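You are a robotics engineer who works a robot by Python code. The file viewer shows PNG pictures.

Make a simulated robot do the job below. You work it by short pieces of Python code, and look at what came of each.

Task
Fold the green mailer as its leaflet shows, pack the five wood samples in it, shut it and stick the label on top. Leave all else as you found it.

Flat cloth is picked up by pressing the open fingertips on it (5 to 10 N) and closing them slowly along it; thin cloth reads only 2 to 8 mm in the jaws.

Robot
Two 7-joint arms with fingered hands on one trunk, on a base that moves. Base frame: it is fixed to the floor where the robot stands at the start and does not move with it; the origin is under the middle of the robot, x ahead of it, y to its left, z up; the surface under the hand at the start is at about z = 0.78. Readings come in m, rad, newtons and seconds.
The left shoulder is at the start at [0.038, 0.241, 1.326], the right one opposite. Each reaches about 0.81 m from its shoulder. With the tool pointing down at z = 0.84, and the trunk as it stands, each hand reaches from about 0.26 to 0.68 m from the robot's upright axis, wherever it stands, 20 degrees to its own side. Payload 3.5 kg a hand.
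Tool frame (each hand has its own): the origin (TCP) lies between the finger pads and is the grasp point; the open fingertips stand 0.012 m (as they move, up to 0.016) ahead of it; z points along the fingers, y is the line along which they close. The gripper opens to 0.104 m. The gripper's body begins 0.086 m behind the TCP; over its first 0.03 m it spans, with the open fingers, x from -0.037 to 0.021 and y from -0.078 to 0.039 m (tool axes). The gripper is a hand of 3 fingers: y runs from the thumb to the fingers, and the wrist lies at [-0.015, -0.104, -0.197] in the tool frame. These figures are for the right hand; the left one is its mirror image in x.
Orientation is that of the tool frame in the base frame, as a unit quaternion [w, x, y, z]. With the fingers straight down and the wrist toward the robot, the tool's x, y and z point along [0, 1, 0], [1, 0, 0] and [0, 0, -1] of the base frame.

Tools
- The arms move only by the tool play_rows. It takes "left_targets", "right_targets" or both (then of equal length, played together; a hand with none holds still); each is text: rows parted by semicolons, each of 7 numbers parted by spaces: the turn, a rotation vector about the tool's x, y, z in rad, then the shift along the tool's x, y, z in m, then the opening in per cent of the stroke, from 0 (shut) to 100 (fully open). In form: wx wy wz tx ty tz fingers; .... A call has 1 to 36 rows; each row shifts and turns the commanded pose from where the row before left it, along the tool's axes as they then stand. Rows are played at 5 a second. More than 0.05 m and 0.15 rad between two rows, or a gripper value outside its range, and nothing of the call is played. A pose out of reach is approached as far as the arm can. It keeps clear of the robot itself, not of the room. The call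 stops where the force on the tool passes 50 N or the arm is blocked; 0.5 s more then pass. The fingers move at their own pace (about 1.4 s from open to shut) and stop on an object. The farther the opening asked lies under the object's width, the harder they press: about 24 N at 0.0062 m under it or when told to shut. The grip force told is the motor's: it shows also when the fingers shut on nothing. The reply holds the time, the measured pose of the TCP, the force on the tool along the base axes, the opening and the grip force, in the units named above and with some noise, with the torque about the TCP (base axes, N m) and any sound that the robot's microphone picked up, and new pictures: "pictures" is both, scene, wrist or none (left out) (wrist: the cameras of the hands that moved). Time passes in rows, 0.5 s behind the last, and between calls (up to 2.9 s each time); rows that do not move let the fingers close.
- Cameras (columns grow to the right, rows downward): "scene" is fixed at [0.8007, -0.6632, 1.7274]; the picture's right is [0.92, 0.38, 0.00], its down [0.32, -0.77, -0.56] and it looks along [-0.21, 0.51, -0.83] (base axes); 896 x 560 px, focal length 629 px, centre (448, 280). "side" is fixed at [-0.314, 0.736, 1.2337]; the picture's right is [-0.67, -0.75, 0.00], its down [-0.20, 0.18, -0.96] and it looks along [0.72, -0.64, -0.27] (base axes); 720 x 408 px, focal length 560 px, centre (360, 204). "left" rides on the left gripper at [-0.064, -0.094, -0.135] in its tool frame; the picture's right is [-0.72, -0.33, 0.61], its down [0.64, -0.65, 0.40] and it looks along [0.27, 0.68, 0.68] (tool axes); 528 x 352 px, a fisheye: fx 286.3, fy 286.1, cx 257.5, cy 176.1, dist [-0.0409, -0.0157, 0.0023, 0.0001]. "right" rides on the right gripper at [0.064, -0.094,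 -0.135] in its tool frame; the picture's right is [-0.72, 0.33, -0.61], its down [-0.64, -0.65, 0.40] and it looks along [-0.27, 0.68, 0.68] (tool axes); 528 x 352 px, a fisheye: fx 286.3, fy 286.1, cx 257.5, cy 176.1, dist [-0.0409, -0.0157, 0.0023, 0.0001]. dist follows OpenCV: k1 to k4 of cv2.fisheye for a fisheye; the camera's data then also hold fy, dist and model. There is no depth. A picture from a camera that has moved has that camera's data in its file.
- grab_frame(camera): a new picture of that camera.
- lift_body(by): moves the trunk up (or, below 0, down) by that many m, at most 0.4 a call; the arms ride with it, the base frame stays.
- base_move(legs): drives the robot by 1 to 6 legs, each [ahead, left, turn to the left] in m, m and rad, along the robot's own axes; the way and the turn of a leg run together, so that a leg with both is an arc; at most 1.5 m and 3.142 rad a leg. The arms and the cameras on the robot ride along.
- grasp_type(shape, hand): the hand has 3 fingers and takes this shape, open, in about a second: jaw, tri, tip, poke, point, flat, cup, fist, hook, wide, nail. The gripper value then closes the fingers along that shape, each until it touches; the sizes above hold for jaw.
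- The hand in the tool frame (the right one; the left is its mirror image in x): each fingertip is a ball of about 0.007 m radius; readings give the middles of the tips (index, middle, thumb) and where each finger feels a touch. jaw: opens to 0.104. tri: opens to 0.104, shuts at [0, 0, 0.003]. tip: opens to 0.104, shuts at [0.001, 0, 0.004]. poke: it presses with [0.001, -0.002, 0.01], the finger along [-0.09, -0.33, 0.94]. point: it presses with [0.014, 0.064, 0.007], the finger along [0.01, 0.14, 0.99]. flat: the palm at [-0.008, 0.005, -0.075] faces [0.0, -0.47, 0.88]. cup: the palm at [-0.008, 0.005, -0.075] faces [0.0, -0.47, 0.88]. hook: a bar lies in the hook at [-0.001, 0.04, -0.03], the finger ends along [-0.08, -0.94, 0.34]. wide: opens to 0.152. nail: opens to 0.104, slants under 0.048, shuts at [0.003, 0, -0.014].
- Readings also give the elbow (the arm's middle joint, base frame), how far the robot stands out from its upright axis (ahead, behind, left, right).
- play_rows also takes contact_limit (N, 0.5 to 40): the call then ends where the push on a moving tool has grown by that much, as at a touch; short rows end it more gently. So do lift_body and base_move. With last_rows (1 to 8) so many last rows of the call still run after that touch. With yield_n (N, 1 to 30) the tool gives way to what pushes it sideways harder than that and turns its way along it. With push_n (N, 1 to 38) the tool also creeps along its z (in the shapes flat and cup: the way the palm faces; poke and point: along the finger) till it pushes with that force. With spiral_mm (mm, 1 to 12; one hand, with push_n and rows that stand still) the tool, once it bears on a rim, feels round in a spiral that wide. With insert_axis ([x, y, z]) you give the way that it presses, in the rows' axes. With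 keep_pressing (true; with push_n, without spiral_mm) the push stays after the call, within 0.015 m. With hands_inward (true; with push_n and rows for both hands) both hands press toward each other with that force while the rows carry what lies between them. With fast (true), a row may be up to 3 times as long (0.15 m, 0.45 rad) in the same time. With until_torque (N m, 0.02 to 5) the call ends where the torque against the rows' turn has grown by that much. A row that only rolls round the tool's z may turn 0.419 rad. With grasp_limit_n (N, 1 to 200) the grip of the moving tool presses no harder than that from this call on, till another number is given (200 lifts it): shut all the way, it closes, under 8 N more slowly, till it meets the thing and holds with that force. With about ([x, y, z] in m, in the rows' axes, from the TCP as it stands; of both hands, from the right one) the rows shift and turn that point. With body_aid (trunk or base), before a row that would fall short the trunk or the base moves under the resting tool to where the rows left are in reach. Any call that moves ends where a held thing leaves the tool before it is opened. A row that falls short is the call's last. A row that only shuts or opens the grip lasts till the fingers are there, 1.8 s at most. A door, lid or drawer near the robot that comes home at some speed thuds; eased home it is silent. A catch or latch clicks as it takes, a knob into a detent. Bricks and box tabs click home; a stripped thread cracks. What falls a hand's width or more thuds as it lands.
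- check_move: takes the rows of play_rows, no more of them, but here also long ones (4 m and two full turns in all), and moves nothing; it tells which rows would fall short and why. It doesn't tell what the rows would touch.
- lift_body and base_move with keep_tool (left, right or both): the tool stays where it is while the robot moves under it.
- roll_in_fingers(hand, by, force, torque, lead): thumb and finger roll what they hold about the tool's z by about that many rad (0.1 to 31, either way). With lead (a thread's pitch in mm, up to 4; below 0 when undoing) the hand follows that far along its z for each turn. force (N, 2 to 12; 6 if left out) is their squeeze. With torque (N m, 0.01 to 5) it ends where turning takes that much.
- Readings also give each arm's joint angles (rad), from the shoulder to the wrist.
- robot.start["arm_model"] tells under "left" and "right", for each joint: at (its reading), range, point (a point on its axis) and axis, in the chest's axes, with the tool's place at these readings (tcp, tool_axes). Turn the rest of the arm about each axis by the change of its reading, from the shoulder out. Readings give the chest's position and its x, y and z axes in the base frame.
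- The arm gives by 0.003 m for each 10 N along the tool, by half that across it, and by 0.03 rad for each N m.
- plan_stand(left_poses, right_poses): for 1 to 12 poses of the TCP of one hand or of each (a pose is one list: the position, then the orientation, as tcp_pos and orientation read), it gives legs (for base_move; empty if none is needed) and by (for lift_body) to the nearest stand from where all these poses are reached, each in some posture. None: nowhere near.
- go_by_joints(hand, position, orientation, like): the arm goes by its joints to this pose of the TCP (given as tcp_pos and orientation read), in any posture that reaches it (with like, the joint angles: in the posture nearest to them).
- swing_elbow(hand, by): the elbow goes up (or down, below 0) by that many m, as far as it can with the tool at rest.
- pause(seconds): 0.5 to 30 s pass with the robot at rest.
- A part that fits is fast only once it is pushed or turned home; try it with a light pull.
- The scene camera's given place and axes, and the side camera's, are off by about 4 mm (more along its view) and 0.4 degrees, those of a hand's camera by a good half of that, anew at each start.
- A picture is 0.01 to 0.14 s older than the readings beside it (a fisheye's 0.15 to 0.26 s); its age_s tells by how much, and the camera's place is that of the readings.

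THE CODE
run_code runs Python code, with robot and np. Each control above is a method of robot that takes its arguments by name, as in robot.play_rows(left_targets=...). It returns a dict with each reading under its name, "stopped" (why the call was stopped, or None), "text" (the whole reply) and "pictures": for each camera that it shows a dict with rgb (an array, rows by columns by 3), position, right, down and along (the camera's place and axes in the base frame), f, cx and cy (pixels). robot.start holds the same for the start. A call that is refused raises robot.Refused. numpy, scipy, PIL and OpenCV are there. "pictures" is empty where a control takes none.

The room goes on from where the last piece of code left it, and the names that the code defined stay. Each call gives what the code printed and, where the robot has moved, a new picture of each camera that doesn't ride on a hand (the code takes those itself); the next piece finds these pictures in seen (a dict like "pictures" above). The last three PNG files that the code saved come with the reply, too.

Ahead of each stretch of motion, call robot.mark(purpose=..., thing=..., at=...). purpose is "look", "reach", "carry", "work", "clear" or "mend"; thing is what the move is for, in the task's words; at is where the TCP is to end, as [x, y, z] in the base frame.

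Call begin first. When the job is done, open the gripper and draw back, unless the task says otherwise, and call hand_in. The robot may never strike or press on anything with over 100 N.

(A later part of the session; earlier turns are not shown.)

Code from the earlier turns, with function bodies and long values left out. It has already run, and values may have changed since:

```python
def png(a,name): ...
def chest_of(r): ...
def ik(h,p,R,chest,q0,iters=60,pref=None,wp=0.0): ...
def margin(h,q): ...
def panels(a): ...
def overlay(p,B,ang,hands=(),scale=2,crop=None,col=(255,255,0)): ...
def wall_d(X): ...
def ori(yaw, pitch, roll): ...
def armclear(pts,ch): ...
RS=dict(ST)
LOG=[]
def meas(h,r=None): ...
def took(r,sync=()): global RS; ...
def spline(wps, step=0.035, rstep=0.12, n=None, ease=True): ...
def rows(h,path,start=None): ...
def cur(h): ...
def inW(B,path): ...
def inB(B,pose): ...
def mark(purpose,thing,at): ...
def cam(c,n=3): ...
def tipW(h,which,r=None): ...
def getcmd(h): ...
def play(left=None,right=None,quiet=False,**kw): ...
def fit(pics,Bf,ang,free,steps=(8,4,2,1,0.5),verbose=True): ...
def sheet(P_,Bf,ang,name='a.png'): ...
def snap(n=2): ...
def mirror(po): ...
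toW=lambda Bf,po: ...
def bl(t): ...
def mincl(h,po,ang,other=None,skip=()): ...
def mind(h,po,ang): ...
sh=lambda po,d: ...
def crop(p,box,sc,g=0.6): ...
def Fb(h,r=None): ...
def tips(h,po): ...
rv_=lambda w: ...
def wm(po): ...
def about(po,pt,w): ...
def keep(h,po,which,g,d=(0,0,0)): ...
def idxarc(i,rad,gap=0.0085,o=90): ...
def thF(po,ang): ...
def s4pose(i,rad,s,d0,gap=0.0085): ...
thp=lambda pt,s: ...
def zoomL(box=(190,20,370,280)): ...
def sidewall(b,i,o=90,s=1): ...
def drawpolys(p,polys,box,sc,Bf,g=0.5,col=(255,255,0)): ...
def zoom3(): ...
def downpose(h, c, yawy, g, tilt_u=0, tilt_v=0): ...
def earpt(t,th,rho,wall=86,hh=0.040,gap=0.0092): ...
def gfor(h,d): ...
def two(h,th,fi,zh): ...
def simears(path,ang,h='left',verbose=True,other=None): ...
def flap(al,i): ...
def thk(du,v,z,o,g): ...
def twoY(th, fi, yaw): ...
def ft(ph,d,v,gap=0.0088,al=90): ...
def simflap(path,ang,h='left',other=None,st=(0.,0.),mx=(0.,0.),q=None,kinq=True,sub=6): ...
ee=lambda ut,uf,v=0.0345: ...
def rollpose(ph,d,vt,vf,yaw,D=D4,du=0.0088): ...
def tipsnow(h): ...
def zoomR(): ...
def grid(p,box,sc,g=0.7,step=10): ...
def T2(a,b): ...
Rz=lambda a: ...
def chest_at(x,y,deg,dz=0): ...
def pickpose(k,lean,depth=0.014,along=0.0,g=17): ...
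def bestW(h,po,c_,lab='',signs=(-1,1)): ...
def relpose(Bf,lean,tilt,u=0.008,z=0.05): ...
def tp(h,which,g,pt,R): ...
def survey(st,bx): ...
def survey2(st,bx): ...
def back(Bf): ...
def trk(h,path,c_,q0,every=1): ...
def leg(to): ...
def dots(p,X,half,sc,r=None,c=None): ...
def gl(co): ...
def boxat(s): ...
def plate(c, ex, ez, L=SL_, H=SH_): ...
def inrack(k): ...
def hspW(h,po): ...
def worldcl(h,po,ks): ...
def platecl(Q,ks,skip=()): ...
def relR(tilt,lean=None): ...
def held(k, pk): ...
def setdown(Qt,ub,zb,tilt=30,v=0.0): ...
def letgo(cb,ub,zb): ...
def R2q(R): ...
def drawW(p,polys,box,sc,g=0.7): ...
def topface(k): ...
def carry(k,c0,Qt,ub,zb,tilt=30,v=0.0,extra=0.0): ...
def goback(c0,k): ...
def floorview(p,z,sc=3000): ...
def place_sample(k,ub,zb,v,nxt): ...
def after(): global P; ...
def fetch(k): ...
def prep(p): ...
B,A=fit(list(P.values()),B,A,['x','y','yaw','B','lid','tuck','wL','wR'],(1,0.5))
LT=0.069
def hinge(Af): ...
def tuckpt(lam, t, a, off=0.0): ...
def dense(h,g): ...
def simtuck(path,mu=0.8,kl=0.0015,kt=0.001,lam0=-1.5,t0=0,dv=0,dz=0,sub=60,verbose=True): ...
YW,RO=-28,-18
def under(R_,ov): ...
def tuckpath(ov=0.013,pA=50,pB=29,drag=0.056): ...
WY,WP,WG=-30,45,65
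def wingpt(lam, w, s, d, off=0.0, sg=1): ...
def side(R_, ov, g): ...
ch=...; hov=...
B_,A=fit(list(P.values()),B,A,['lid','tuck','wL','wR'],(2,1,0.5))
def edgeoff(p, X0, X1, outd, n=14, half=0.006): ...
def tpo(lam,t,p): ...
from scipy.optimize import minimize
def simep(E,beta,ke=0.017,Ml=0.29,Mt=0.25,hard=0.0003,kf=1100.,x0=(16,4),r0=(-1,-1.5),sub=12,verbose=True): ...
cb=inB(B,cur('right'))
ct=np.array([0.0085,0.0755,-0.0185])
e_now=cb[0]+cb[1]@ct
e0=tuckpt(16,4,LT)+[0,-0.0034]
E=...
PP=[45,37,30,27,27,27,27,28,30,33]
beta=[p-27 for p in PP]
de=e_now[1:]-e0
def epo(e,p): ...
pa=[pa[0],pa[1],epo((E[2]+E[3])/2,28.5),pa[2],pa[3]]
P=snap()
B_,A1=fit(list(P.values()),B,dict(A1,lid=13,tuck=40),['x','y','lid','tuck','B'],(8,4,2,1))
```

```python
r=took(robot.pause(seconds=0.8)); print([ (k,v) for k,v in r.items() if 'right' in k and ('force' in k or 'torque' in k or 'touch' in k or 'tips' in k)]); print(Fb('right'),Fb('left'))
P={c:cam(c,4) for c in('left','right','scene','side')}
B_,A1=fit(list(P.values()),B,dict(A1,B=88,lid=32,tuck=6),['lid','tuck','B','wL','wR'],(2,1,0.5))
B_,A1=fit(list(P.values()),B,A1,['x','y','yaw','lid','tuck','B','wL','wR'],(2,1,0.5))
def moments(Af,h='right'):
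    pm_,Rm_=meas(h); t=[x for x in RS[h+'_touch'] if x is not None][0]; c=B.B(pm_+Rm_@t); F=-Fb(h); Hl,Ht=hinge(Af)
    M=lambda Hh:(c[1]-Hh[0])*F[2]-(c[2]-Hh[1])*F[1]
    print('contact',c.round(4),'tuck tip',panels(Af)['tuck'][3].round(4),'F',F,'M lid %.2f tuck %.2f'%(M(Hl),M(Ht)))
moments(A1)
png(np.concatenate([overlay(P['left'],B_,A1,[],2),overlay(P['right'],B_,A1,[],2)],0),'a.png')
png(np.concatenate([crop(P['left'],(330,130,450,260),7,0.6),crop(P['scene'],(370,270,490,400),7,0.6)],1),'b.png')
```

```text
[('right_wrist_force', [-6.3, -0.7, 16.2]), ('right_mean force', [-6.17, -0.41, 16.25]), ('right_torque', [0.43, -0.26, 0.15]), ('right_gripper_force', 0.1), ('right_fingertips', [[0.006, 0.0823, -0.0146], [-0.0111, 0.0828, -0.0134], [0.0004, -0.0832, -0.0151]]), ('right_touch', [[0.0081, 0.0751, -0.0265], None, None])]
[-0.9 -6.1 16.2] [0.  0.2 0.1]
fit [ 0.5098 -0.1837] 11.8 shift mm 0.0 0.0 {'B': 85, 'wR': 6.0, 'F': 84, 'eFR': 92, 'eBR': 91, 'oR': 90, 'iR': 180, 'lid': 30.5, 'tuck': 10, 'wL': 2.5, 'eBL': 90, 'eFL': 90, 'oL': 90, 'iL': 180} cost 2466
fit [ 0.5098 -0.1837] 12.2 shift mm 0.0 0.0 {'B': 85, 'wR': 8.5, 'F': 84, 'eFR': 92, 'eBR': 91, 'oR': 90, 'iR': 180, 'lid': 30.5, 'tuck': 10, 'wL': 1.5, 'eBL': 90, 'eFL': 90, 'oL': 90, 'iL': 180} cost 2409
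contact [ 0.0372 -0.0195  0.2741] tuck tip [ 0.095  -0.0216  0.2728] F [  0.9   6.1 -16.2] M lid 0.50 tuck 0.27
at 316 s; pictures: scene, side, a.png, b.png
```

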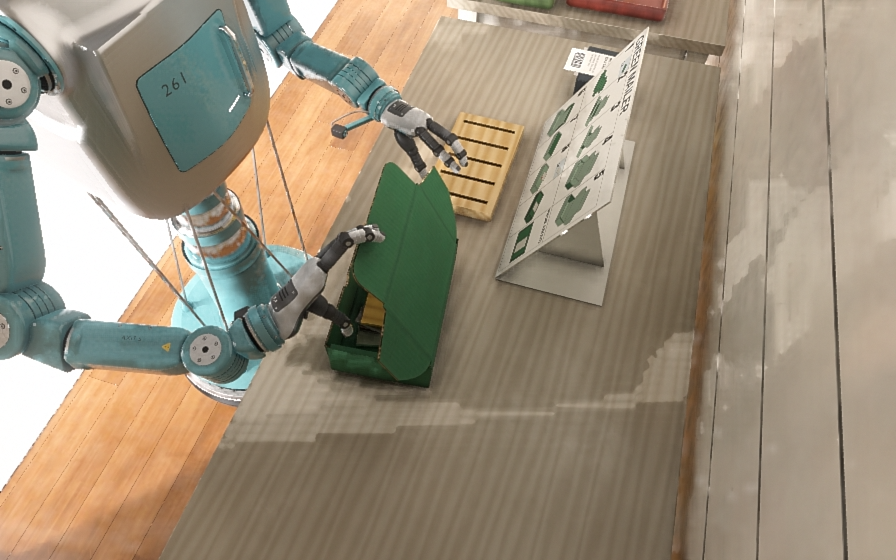

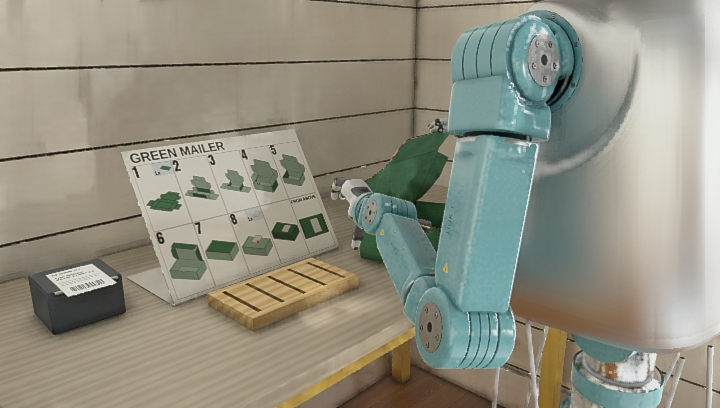

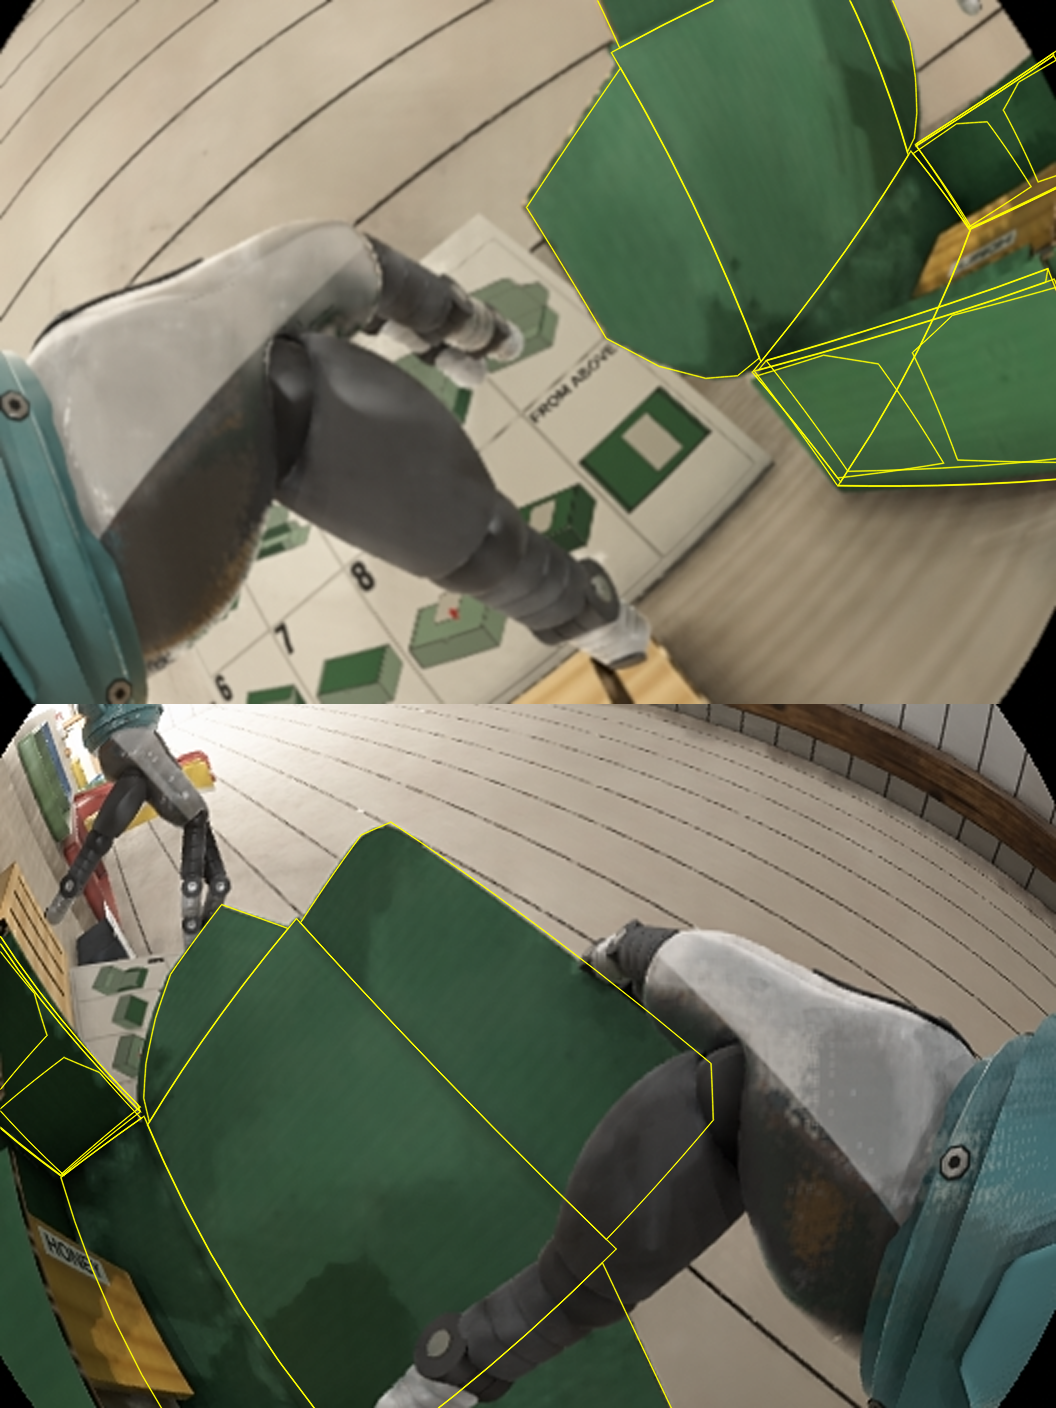

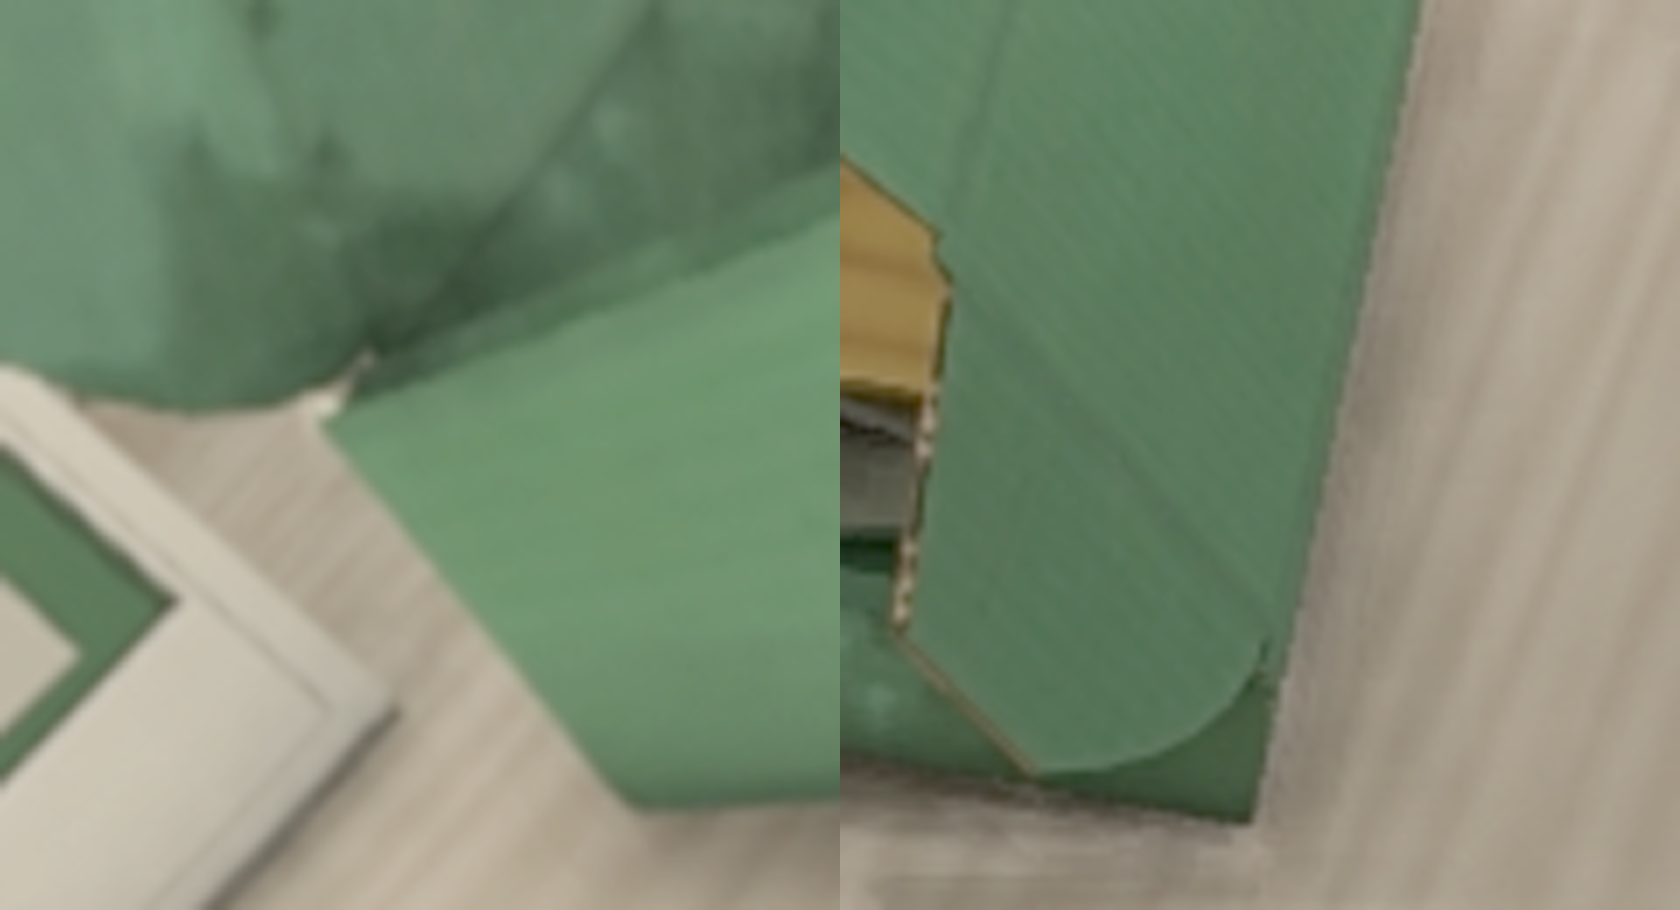

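```python
B_,A1=fit(list(P.values()),B,dict(A1,B=88,rock=-3,edge=0.081,wR=5,wL=3),['x','y','yaw','lid','tuck','B','rock'],(2,1,0.5)); moments(A1)
sheet(P,B_,A1)
cl=inB(B,cur('left'))
HY,HP,HG=52,46,42
hold=tp('left','fing',HG,[-0.1190,-0.040,0.0815],ori(HY,HP,0)); print(tips('left',hold))
pl=spline([cl,tp('left','fing',50,[-0.175,-0.005,0.135],ori(42,46,0)),sh(hold,[-0.006,0,0.028]),sh(hold,[0,0,0.014])],step=0.028)+[sh(hold,[0,0,0.008]),sh(hold,[0,0,0.003]),hold]
for po in pl: print(mincl('left',po,A1,inB(B,meas('right')+(100,))))
trk('left',inW(B,pl),ch,RS['left_joint angles'],2); print(robot.check_move(left_targets=rows('left',inW(B,pl)))['text'])
```

```text
fit [ 0.5094 -0.1839] 11.8 shift mm 0.0 -0.5 {'B': 87.5, 'wR': 5, 'F': 84, 'eFR': 92, 'eBR': 91, 'oR': 90, 'iR': 180, 'lid': 31.2, 'tuck': 9, 'wL': 3, 'eBL': 90, 'eFL': 90, 'oL': 90, 'iL': 180, 'rock': -3} cost 2448
contact [ 0.0372 -0.0195  0.2741] tuck tip [ 0.095  -0.0207  0.2731] F [  0.9   6.1 -16.2] M lid 0.51 tuck 0.27
[array([-0.1142, -0.0471,  0.0817]), array([-0.1238, -0.0329,  0.0813]), array([-0.1627, -0.0766,  0.0273])]
idx3-wL 13 th3-table 75 idx3-lid 78
idx3-wL 15 th3-table 72 idx3-lid 73
mid2-wL 24 th3-table 67 idx3-bL 71
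mid2-wL 44 idx3-bL 49 idx3-oL 49
idx3-bL 29 idx3-oL 29 idx3-iL 31
idx3-bL 17 idx3-iL 17 idx3-oL 17
idx3-bL 3 idx3-iL 3 mid3-oL 3
mid3-bL -3 mid3-oL -3 idx3-iL -3
mid3-bL -7 mid3-oL -7 idx3-iL -6
mid3-bL -7 mid3-oL -7 idx3-iL -6
   0 [-0.06  0.28 -0.35  2.13 -0.14 -0.45  0.34] e 0.0000 m 0.39 body 0.05 [0.04 0.26 0.92]
   2 [-0.09  0.35 -0.43  2.14 -0.1  -0.39  0.32] e 0.0000 m 0.37 body 0.05 [0.03 0.28 0.93]
   4 [-0.03  0.39 -0.57  2.08 -0.06 -0.33  0.3 ] e 0.0000 m 0.43 body 0.04 [0.05 0.29 0.93]
   6 [ 0.02  0.38 -0.64  1.97 -0.04 -0.25  0.29] e 0.0000 m 0.54 body 0.04 [0.06 0.28 0.93]
   8 [ 0.02  0.37 -0.64  1.93 -0.05 -0.21  0.28] e 0.0001 m 0.58 body 0.04 [0.06 0.28 0.92]
   9 [ 0.01  0.37 -0.64  1.92 -0.05 -0.2   0.28] e 0.0001 m 0.59 body 0.04 [0.06 0.28 0.92]
every row is in reach
left fingertips at the last pose, as now bent (base frame): [[0.45, -0.089, 0.871], [0.462, -0.077, 0.873], [0.391, -0.032, 0.796]]
at 316 s; pictures: scene, side, a.png
```

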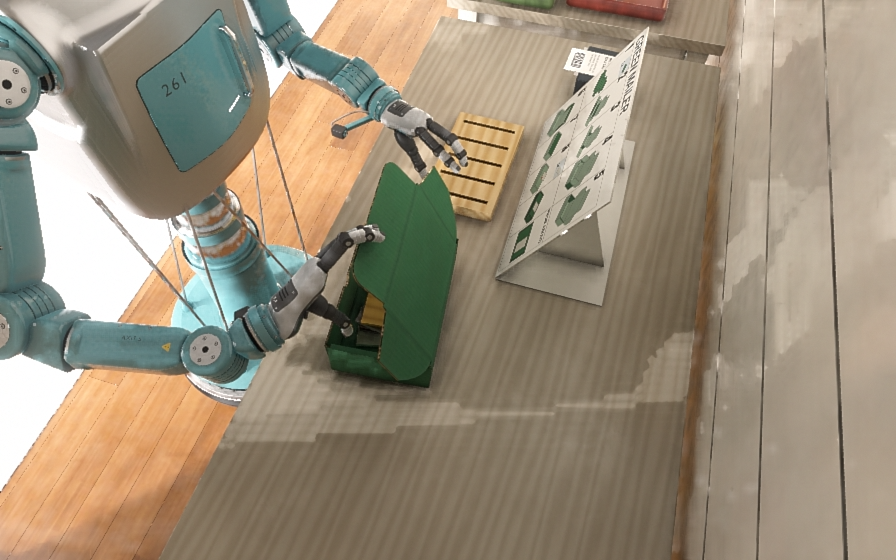

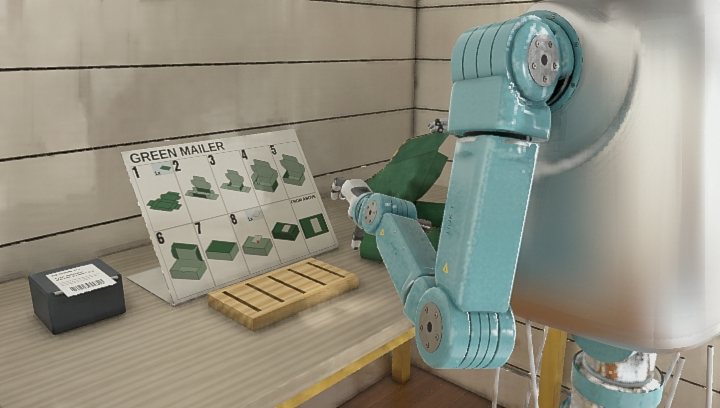

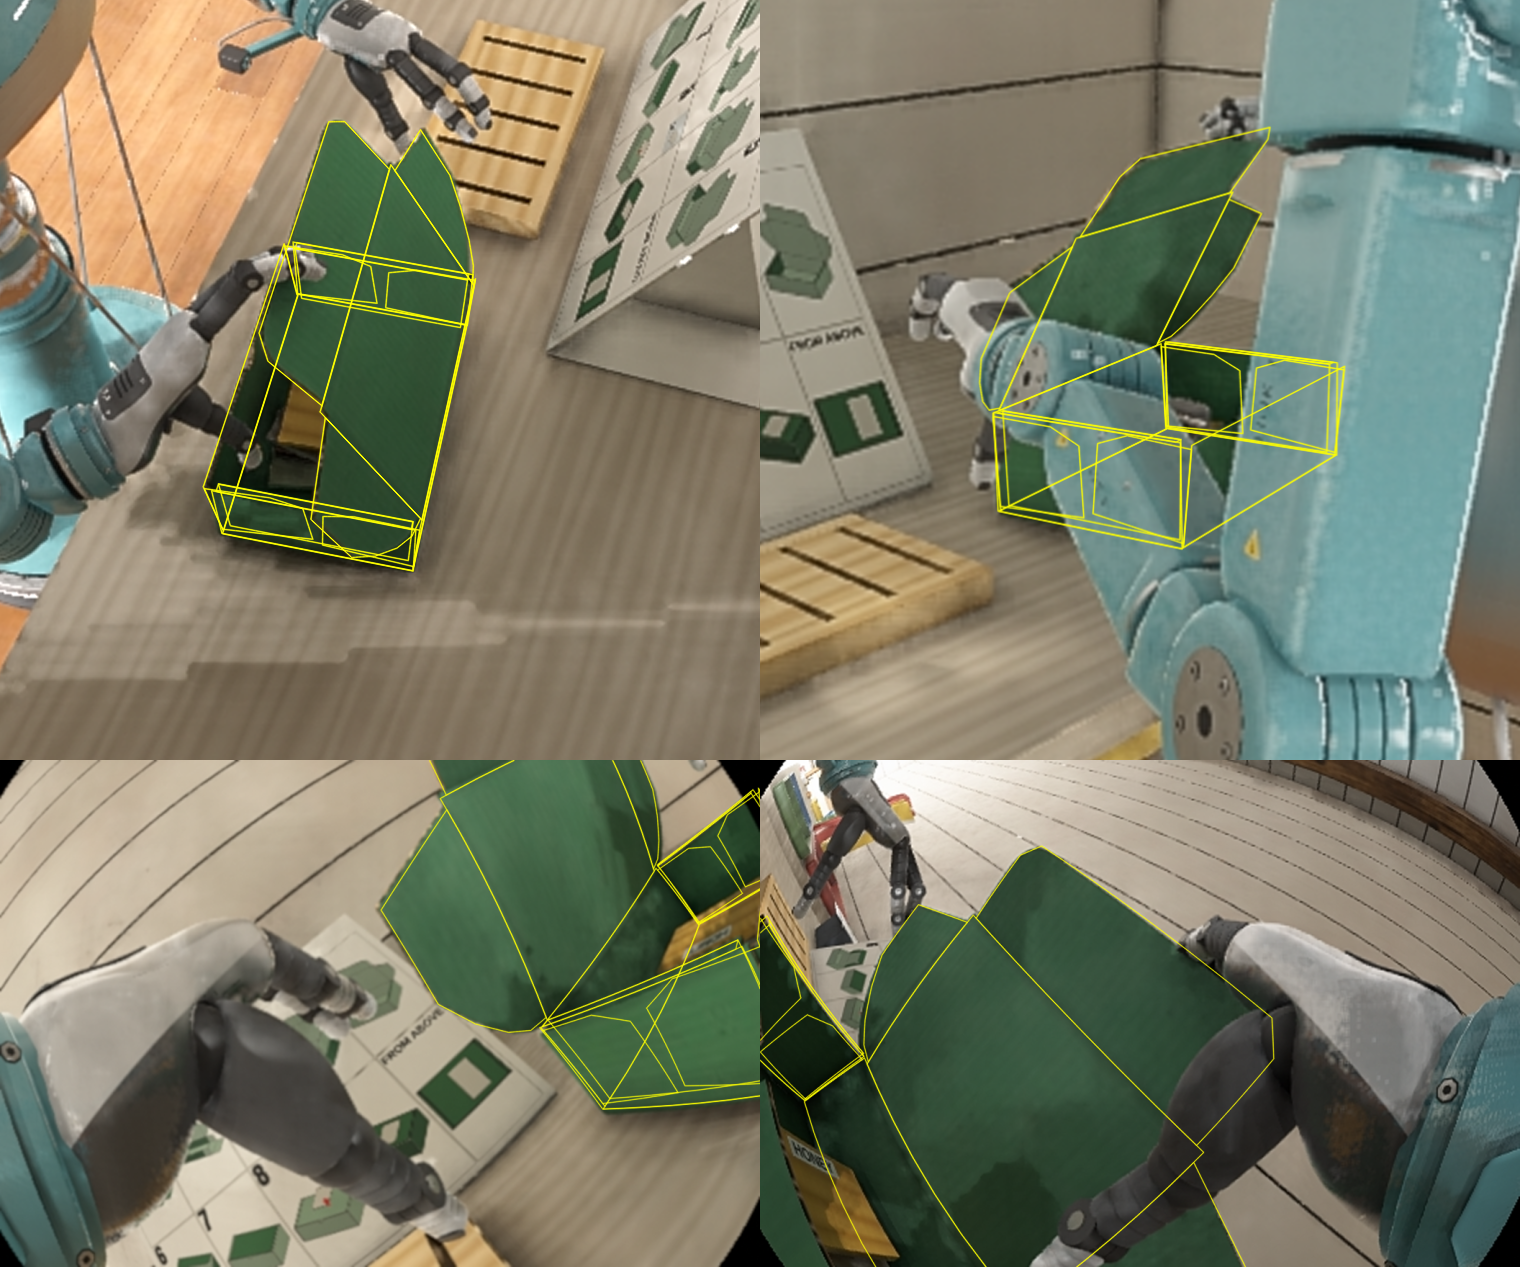

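```python
HY,HP,HG=47,50,42
hold=tp('left','fing',HG,[-0.1195,-0.040,0.0812],ori(HY,HP,0)); print(tips('left',hold))
pl=spline([cl,tp('left','fing',46,[-0.18,-0.005,0.135],ori(40,48,0)),sh(hold,[-0.006,0,0.030]),sh(hold,[0,0,0.015])],step=0.028)+[sh(hold,[0,0,0.009]),sh(hold,[0,0,0.004]),hold,hold,hold,hold]
print([round(mind('left',po,A1)*1e3) for po in pl]); trk('left',inW(B,pl),ch,RS['left_joint angles'],20)
mark('work','green mailer',toW(B,hold)[0])
r=play(inW(B,pl)); print(Fb('left'),Fb('right'))
P=snap(); B_,A1=fit(list(P.values()),B,dict(A1,rock=0),['x','y','yaw','lid','tuck','B','rock'],(8,4,2,1,0.5)); sheet(P,B_,A1)
```

```text
[array([-0.1141, -0.0467,  0.0814]), array([-0.1249, -0.0333,  0.081 ]), array([-0.1625, -0.0827,  0.0311])]
[13, 17, 26, 45, 29, 18, 3, -3, -6, -7, -7, -7, -7]
   0 [-0.06  0.28 -0.35  2.13 -0.15 -0.47  0.34] e 0.0000 m 0.38 body 0.05 [0.04 0.26 0.92]
   12 [-0.04  0.27 -0.6   1.98 -0.13 -0.36  0.27] e 0.0001 m 0.53 body 0.02 [0.04 0.25 0.92]
t 319.5 stopped: None
  left p [ 0.4187 -0.0587  0.8414] dcmd mm [-0.1 -0.2  2.5] drot [-0.004 -0.008  0.001] F [-1.1, 0.7, 4.4] T [-0.14, -0.13, 0.0] w 0.0655 0.1
     q [-0.047, 0.269, -0.59, 1.977, -0.126, -0.344, 0.255] elbow [0.041, 0.251, 0.9184] wall 1.12
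  right p [ 0.5177 -0.252   0.9708] dcmd mm [-0.2 -0.3  0.7] drot [ 0.001  0.004 -0.004] F [0.8, 0.2, 1.0] T [-0.01, 0.06, -0.02] w 0.1514 0.0
     q [0.353, 0.717, -0.398, 1.644, -0.59, 0.6, 1.11] elbow [0.1086, -0.491, 0.992] wall 0.37
  * left_mean force : [-0.9, 0.97, 4.24]
  * left_touch : [[-0.0066, 0.0363, 0.0081], [0.0069, 0.0393, 0.0115], None]
     rel [array([-0.1, -4. ,  4.4]), array([-4. , -1.4,  7.5]), None]
  * right_mean force : [0.37, -0.28, 1.76]
  * right_touch : [[0.0099, 0.0762, -0.0199], None, None]
     rel [array([ 4.2, -7.2, -4.6]), None, None]
[-1.1 -0.7  4.2] [0.3 0.3 1.8]
fit [ 0.5447 -0.1747] 18.4 shift mm -1.75 36.0 {'B': 87.5, 'wR': 5, 'F': 84, 'eFR': 92, 'eBR': 91, 'oR': 90, 'iR': 180, 'lid': 36.2, 'tuck': 8, 'wL': 3, 'eBL': 90, 'eFL': 90, 'oL': 90, 'iL': 180, 'rock': 0} cost 2382
at 320 s; pictures: scene, side, a.png
```

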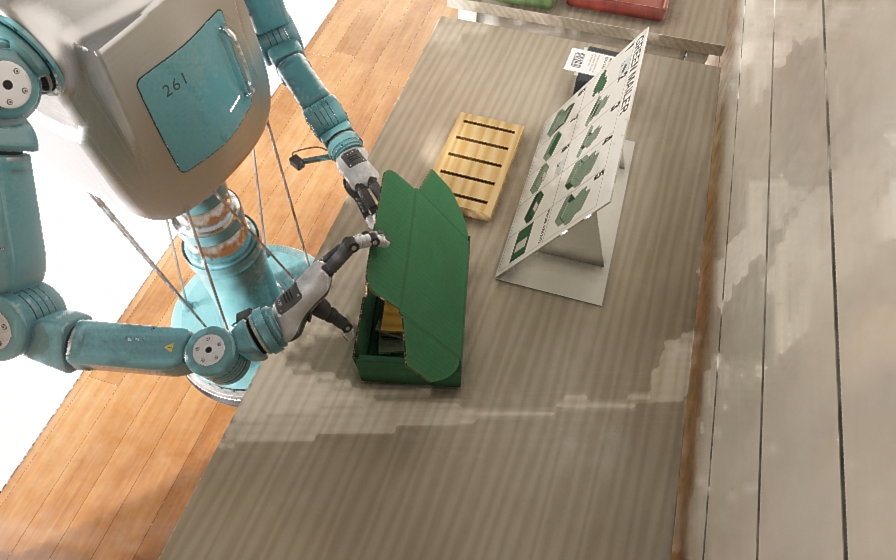

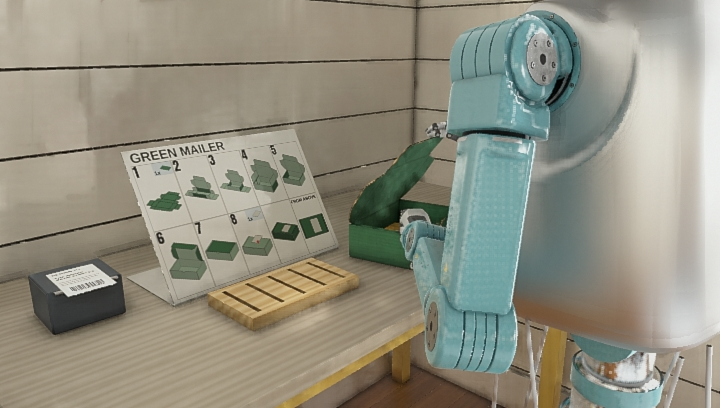

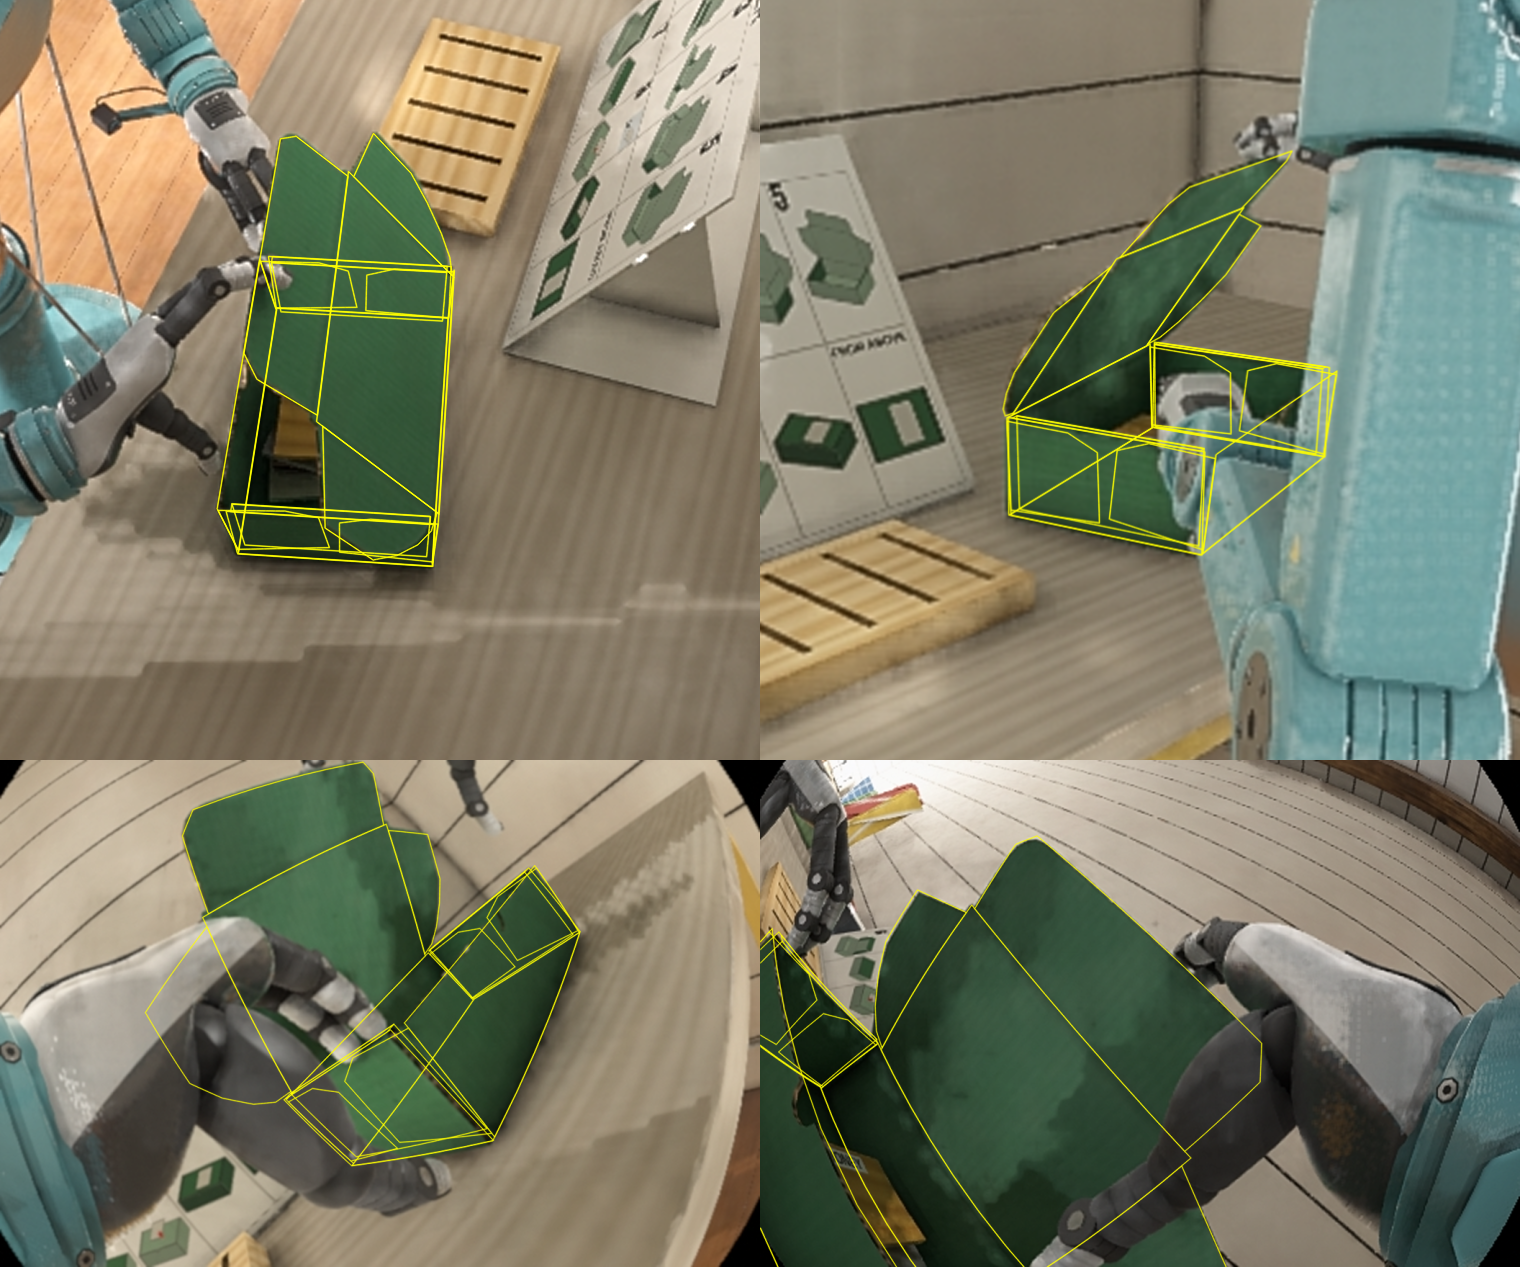

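```python
B=B_; A=dict(A1); A.pop('rock',None); A.pop('edge',None); H0=hinge(A)[0]; print(H0); moments(A)
getcmd('left'); getcmd('right'); ch=chest_of(RS)
print('left tips',[B.B(tipW('left',k)).round(4) for k in('idx','mid','th')])
def pinchpose(lam,t,twist,u=0.03,a=0.012,g=0):
    c=tuckpt(lam,t,a); p=90-(lam+t)-twist; R_=ori(0,p,0); return (np.array([u,c[0],c[1]])-R_@[0,0,0.003],R_,g)
def seq(st):
    b=np.array(RS['robot x, y, heading']); c0=chest_of(RS)
    def chs(s):
        x=b[:2]+(np.array(st[:2])-b[:2])*s; th=(np.radians(st[2])-b[2])*s; return (Rz(th)@(c0[0]-[b[0],b[1],0])+[x[0],x[1],0],Rz(th)@c0[1])
    pre=pinchpose(20,3,0,a=0.09,g=20); hl=tp('left','fing',HG,[-0.1195,-0.045,0.105],ori(HY,HP,0))
    W_={'right':[('pre',pre),('base',None),('pinch',pinchpose(20,3,0)),('tw1',pinchpose(28,10,16)),('tw2',pinchpose(28,48,17)),('out',tp('right','idx',70,[0.03,*tuckpt(22,30,0.06,0.012)],ori(-15,25,-10))),('fold',tp('right','idx',70,[0.03,*tuckpt(18,110,0.06,0.008)],ori(-20,45,-10))),
        ('w0',tp('right','idx',WG,wingpt(15,5,0.10,0.075,0.012),ori(-30,48,0))),('w90',tp('right','idx',WG,wingpt(15,93,0.10,0.055,0.008),ori(-30,52,0))),('l50',tp('right','idx',WG,wingpt(45,93,0.11,0.05,0.008),ori(-30,65,0))),('tin',tp('right','idx',WG,[0.04,-0.085,0.13],ori(-25,65,0)))],
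        'left':[('hov',hl),('base',None),('hold',sh(hl,[0,0,-0.02]))]}
    W_['left']+=[(n,mirror(p)) for n,p in W_['right'][7:10]]+[('lidtop',tp('left','fing',42,[-0.05,-0.03,0.14],ori(45,55,0)))]
    print('STAND',st)
    for h in W_:
        q=np.array(RS[h+'_joint angles']); last=inB(B,cur(h)); c_=c0
        for n,po in W_[h]:
            mx=0; mb=9; mw=9; m6=9; me=0
            for s,x in ([(s,last) for s in np.linspace(0.1,1,10)] if po is None else [(None,x) for x in spline([last,po],step=0.02,rstep=0.08,ease=False)]):
                if s is not None: c_=chs(s)
                w=toW(B,x); q2,e,pts=ik(h,w[0],w[1],c_,q,40); mx=max(mx,np.abs(q2-q).max()); q=q2; mb=min(mb,armclear(pts,c_)); mw=min(mw,wall_d(pts[3])); m6=min(m6,abs(q[5])); me=max(me,e)
            last=po or last
            print('  ',h[0],'%-6s'%n,q.round(1),'e %.3f step %.2f m %.2f q6 %.2f body %.2f wall %.2f'%(me,mx,margin(h,q).min(),m6,mb,mw),pts[3].round(2))
seq((-0.0121,-0.0578,-3.15)); seq((0.02,-0.22,10)); seq((0.03,-0.28,16))
```

```text
[0.0823 0.0766]
contact [ 0.0293 -0.0489  0.2621] tuck tip [ 0.095  -0.0502  0.2573] F [-0.4 -0.3 -1.8] M lid 0.29 tuck 0.10
left tips [array([-0.1194, -0.0686,  0.0851]), array([-0.1293, -0.0543,  0.0851]), array([-0.1728, -0.0993,  0.0338])]
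STAND (-0.0121, -0.0578, -3.15)
   r pre    [ 1.9  0.8 -1.8  2.   0.7 -0.9  1.3] e 0.000 step 0.31 m 0.47 q6 0.07 body 0.18 wall 0.30 [ 0.24 -0.51  1.26]
   r base   [ 1.9  0.8 -1.8  2.   0.7 -0.9  1.3] e 0.000 step 0.00 m 0.48 q6 0.86 body 0.17 wall 0.34 [ 0.25 -0.52  1.26]
   r pinch  [ 1.7  0.7 -1.8  1.9  0.5 -0.8  1.4] e 0.000 step 0.06 m 0.63 q6 0.79 body 0.18 wall 0.34 [ 0.27 -0.5   1.22]
   r tw1    [ 1.2  0.8 -1.6  2.  -0.7 -0.9  1.9] e 0.000 step 0.17 m 0.51 q6 0.80 body 0.17 wall 0.33 [ 0.22 -0.52  1.11]
   r tw2    [ 0.9  0.6 -1.6  1.4 -1.7 -1.4  2.6] e 0.000 step 0.16 m 0.43 q6 0.89 body 0.17 wall 0.33 [ 0.22 -0.46  1.03]
   r out    [ 1.2  1.  -1.8  1.8 -1.7 -0.7  2.7] e 0.000 step 0.09 m 0.28 q6 0.71 body 0.19 wall 0.30 [ 0.19 -0.55  1.13]
   r fold   [ 1.4  1.  -1.9  1.8 -1.8 -0.4  2.9] e 0.000 step 0.07 m 0.09 q6 0.38 body 0.23 wall 0.30 [ 0.19 -0.56  1.15]
   r w0     [ 1.6  0.9 -2.1  1.4 -1.6 -0.4  3. ] e 0.101 step 0.62 m 0.01 q6 0.40 body 0.26 wall 0.31 [ 0.22 -0.54  1.18]
   r w90    [ 1.7  1.  -2.2  1.6 -1.7 -0.4  3. ] e 0.093 step 0.05 m 0.01 q6 0.39 body 0.27 wall 0.30 [ 0.21 -0.56  1.19]
   r l50    [ 1.9  0.9 -2.6  1.7 -1.5 -0.4  3. ] e 0.048 step 0.32 m 0.01 q6 0.36 body 0.27 wall 0.31 [ 0.23 -0.54  1.23]
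   r tin    [ 1.9  1.  -2.6  2.  -1.2 -0.4  2.6] e 0.031 step 0.21 m 0.01 q6 0.33 body 0.22 wall 0.30 [ 0.2  -0.56  1.23]
   l hov    [-0.1  0.1 -0.5  2.  -0.2 -0.5  0.2] e 0.000 step 0.08 m 0.50 q6 0.41 body -0.01 wall 1.08 [0.03 0.21 0.91]
   l base   [-0.1  0.2 -0.5  2.  -0.2 -0.5  0.2] e 0.000 step 0.00 m 0.48 q6 0.46 body -0.01 wall 1.08 [0.03 0.21 0.92]
   l hold   [-0.1  0.1 -0.5  2.  -0.2 -0.4  0.3] e 0.000 step 0.04 m 0.54 q6 0.38 body -0.00 wall 1.07 [0.03 0.21 0.92]
   l w0     [-0.   0.1 -0.3  2.1 -0.3 -0.6  0.3] e 0.000 step 0.03 m 0.38 q6 0.41 body 0.00 wall 1.06 [0.05 0.19 0.91]
   l w90    [-0.1 -0.2 -0.4  2.1 -0.5 -0.7  0.3] e 0.000 step 0.06 m 0.23 q6 0.64 body -0.06 wall 0.98 [0.02 0.11 0.92]
   l l50    [-0.1 -0.2 -0.5  2.1 -0.5 -0.9  0.2] e 0.000 step 0.09 m 0.18 q6 0.75 body -0.08 wall 0.97 [0.01 0.1  0.93]
   l lidtop [ 0.1 -0.1 -0.6  2.  -0.3 -0.7  0.1] e 0.000 step 0.05 m 0.28 q6 0.73 body -0.08 wall 0.97 [0.07 0.12 0.92]
STAND (0.02, -0.22, 10)
   r pre    [ 1.9  0.8 -1.8  2.   0.7 -0.9  1.3] e 0.000 step 0.31 m 0.47 q6 0.07 body 0.18 wall 0.30 [ 0.24 -0.51  1.26]
   r base   [ 1.9  0.6 -1.8  2.2  0.6 -1.4  1.6] e 0.000 step 0.05 m 0.33 q6 0.91 body 0.11 wall 0.29 [ 0.4  -0.55  1.27]
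   r pinch  [ 1.8  0.6 -1.8  2.   0.4 -1.3  1.7] e 0.000 step 0.05 m 0.47 q6 1.26 body 0.12 wall 0.29 [ 0.41 -0.54  1.22]
   r tw1    [ 1.5  0.5 -2.1  2.1 -0.5 -1.6  2. ] e 0.000 step 0.13 m 0.38 q6 1.30 body 0.09 wall 0.30 [ 0.41 -0.53  1.15]
   r tw2    [ 1.3  0.3 -2.2  1.6 -1.2 -1.9  2.2] e 0.000 step 0.11 m 0.07 q6 1.62 body 0.09 wall 0.31 [ 0.39 -0.48  1.08]
   r out    [ 1.7  0.7 -2.5  2.1 -1.  -1.4  2.2] e 0.000 step 0.09 m 0.10 q6 1.42 body 0.11 wall 0.26 [ 0.39 -0.58  1.18]
   r fold   [ 1.8  0.7 -2.6  2.1 -0.9 -1.1  2.3] e 0.000 step 0.07 m 0.01 q6 1.10 body 0.12 wall 0.25 [ 0.39 -0.59  1.21]
   r w0     [ 1.8  0.9 -2.6  1.7 -1.4 -0.7  3. ] e 0.020 step 0.13 m 0.01 q6 0.70 body 0.15 wall 0.20 [ 0.36 -0.64  1.22]
   r w90    [ 1.8  0.9 -2.6  1.9 -1.2 -0.7  2.7] e 0.012 step 0.11 m 0.01 q6 0.67 body 0.23 wall 0.20 [ 0.35 -0.65  1.21]
   r l50    [ 1.8  1.  -2.6  2.  -0.9 -0.5  2.4] e 0.000 step 0.13 m 0.01 q6 0.49 body 0.21 wall 0.19 [ 0.34 -0.66  1.22]
   r tin    [ 1.8  0.8 -2.5  2.3 -0.5 -1.   2.1] e 0.000 step 0.11 m 0.03 q6 0.55 body 0.09 wall 0.19 [ 0.37 -0.62  1.21]
   l hov    [-0.1  0.1 -0.5  2.  -0.2 -0.5  0.2] e 0.000 step 0.08 m 0.50 q6 0.41 body -0.01 wall 1.08 [0.03 0.21 0.91]
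   l base   [ 0.1  0.6 -0.6  2.1  0.2 -0.3  0.3] e 0.000 step 0.05 m 0.45 q6 0.27 body -0.00 wall 1.06 [0.02 0.19 0.96]
   l hold   [ 0.1  0.6 -0.6  2.   0.2 -0.2  0.3] e 0.000 step 0.03 m 0.52 q6 0.21 body 0.10 wall 1.06 [0.02 0.19 0.96]
   l w0     [ 0.1  0.6 -0.3  2.1  0.2 -0.5  0.4] e 0.000 step 0.04 m 0.45 q6 0.24 body 0.11 wall 1.05 [0.04 0.18 0.96]
   l w90    [ 0.   0.4 -0.4  2.2 -0.1 -0.7  0.3] e 0.000 step 0.05 m 0.32 q6 0.50 body 0.06 wall 0.98 [0.02 0.11 0.93]
   l l50    [ 0.   0.4 -0.5  2.3 -0.  -0.9  0.3] e 0.000 step 0.10 m 0.24 q6 0.75 body 0.04 wall 0.98 [0.02 0.11 0.93]
   l lidtop [ 0.2  0.4 -0.6  2.1  0.2 -0.7  0.2] e 0.000 step 0.05 m 0.40 q6 0.68 body 0.05 wall 0.99 [0.07 0.13 0.93]
STAND (0.03, -0.28, 16)
   r pre    [ 1.9  0.8 -1.8  2.   0.7 -0.9  1.3] e 0.000 step 0.31 m 0.47 q6 0.07 body 0.18 wall 0.30 [ 0.24 -0.51  1.26]
   r base   [ 1.9  0.5 -1.7  2.2  0.6 -1.5  1.7] e 0.000 step 0.07 m 0.34 q6 0.93 body 0.10 wall 0.29 [ 0.45 -0.54  1.27]
   r pinch  [ 1.8  0.5 -1.9  2.   0.4 -1.4  1.8] e 0.000 step 0.05 m 0.48 q6 1.39 body 0.11 wall 0.29 [ 0.46 -0.53  1.23]
   r tw1    [ 1.6  0.4 -2.1  2.1 -0.3 -1.8  2. ] e 0.000 step 0.12 m 0.22 q6 1.44 body 0.08 wall 0.30 [ 0.46 -0.51  1.17]
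   r tw2    [ 1.2  0.3 -2.2  1.6 -1.1 -2.   2.1] e 0.000 step 0.11 m 0.01 q6 1.83 body 0.08 wall 0.33 [ 0.42 -0.48  1.07]
   r out    [ 1.6  0.6 -2.4  2.2 -0.9 -1.5  2.1] e 0.000 step 0.10 m 0.19 q6 1.53 body 0.09 wall 0.25 [ 0.44 -0.59  1.16]
   r fold   [ 1.7  0.7 -2.5  2.2 -0.7 -1.2  2.1] e 0.000 step 0.07 m 0.11 q6 1.23 body 0.09 wall 0.23 [ 0.44 -0.6   1.19]
   r w0     [ 1.8  1.  -2.5  1.7 -1.3 -0.7  2.9] e 0.000 step 0.13 m 0.03 q6 0.70 body 0.12 wall 0.16 [ 0.4  -0.68  1.21]
   r w90    [ 1.8  0.9 -2.6  2.  -1.  -0.8  2.5] e 0.000 step 0.10 m 0.01 q6 0.71 body 0.19 wall 0.16 [ 0.41 -0.67  1.21]
   r l50    [ 1.8  1.  -2.6  2.1 -0.7 -0.7  2.2] e 0.000 step 0.12 m 0.01 q6 0.68 body 0.17 wall 0.16 [ 0.4  -0.68  1.21]
   r tin    [ 1.7  0.7 -2.5  2.4 -0.4 -1.2  2. ] e 0.000 step 0.09 m 0.10 q6 0.76 body 0.06 wall 0.17 [ 0.44 -0.61  1.19]
   l hov    [-0.1  0.1 -0.5  2.  -0.2 -0.5  0.2] e 0.000 step 0.08 m 0.50 q6 0.41 body -0.01 wall 1.08 [0.03 0.21 0.91]
   l base   [ 0.2  0.8 -0.8  2.   0.3 -0.1  0.3] e 0.000 step 0.07 m 0.53 q6 0.13 body 0.00 wall 1.05 [0.02 0.18 1.  ]
   l hold   [ 0.2  0.8 -0.8  1.9  0.3 -0.1  0.3] e 0.000 step 0.03 m 0.60 q6 0.08 body 0.15 wall 1.04 [0.02 0.17 0.99]
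   l w0     [ 0.3  0.7 -0.5  1.9  0.3 -0.3  0.4] e 0.000 step 0.05 m 0.57 q6 0.10 body 0.15 wall 1.04 [0.03 0.17 0.99]
   l w90    [ 0.1  0.5 -0.5  2.1  0.1 -0.6  0.4] e 0.000 step 0.06 m 0.38 q6 0.37 body 0.10 wall 0.98 [0.01 0.11 0.95]
   l l50    [ 0.1  0.6 -0.5  2.2  0.2 -0.8  0.4] e 0.000 step 0.09 m 0.29 q6 0.67 body 0.09 wall 0.98 [0.01 0.11 0.95]
   l lidtop [ 0.3  0.5 -0.7  2.1  0.3 -0.6  0.2] e 0.000 step 0.06 m 0.44 q6 0.58 body 0.09 wall 0.99 [0.06 0.12 0.96]
at 320 s; pictures: scene, side
```

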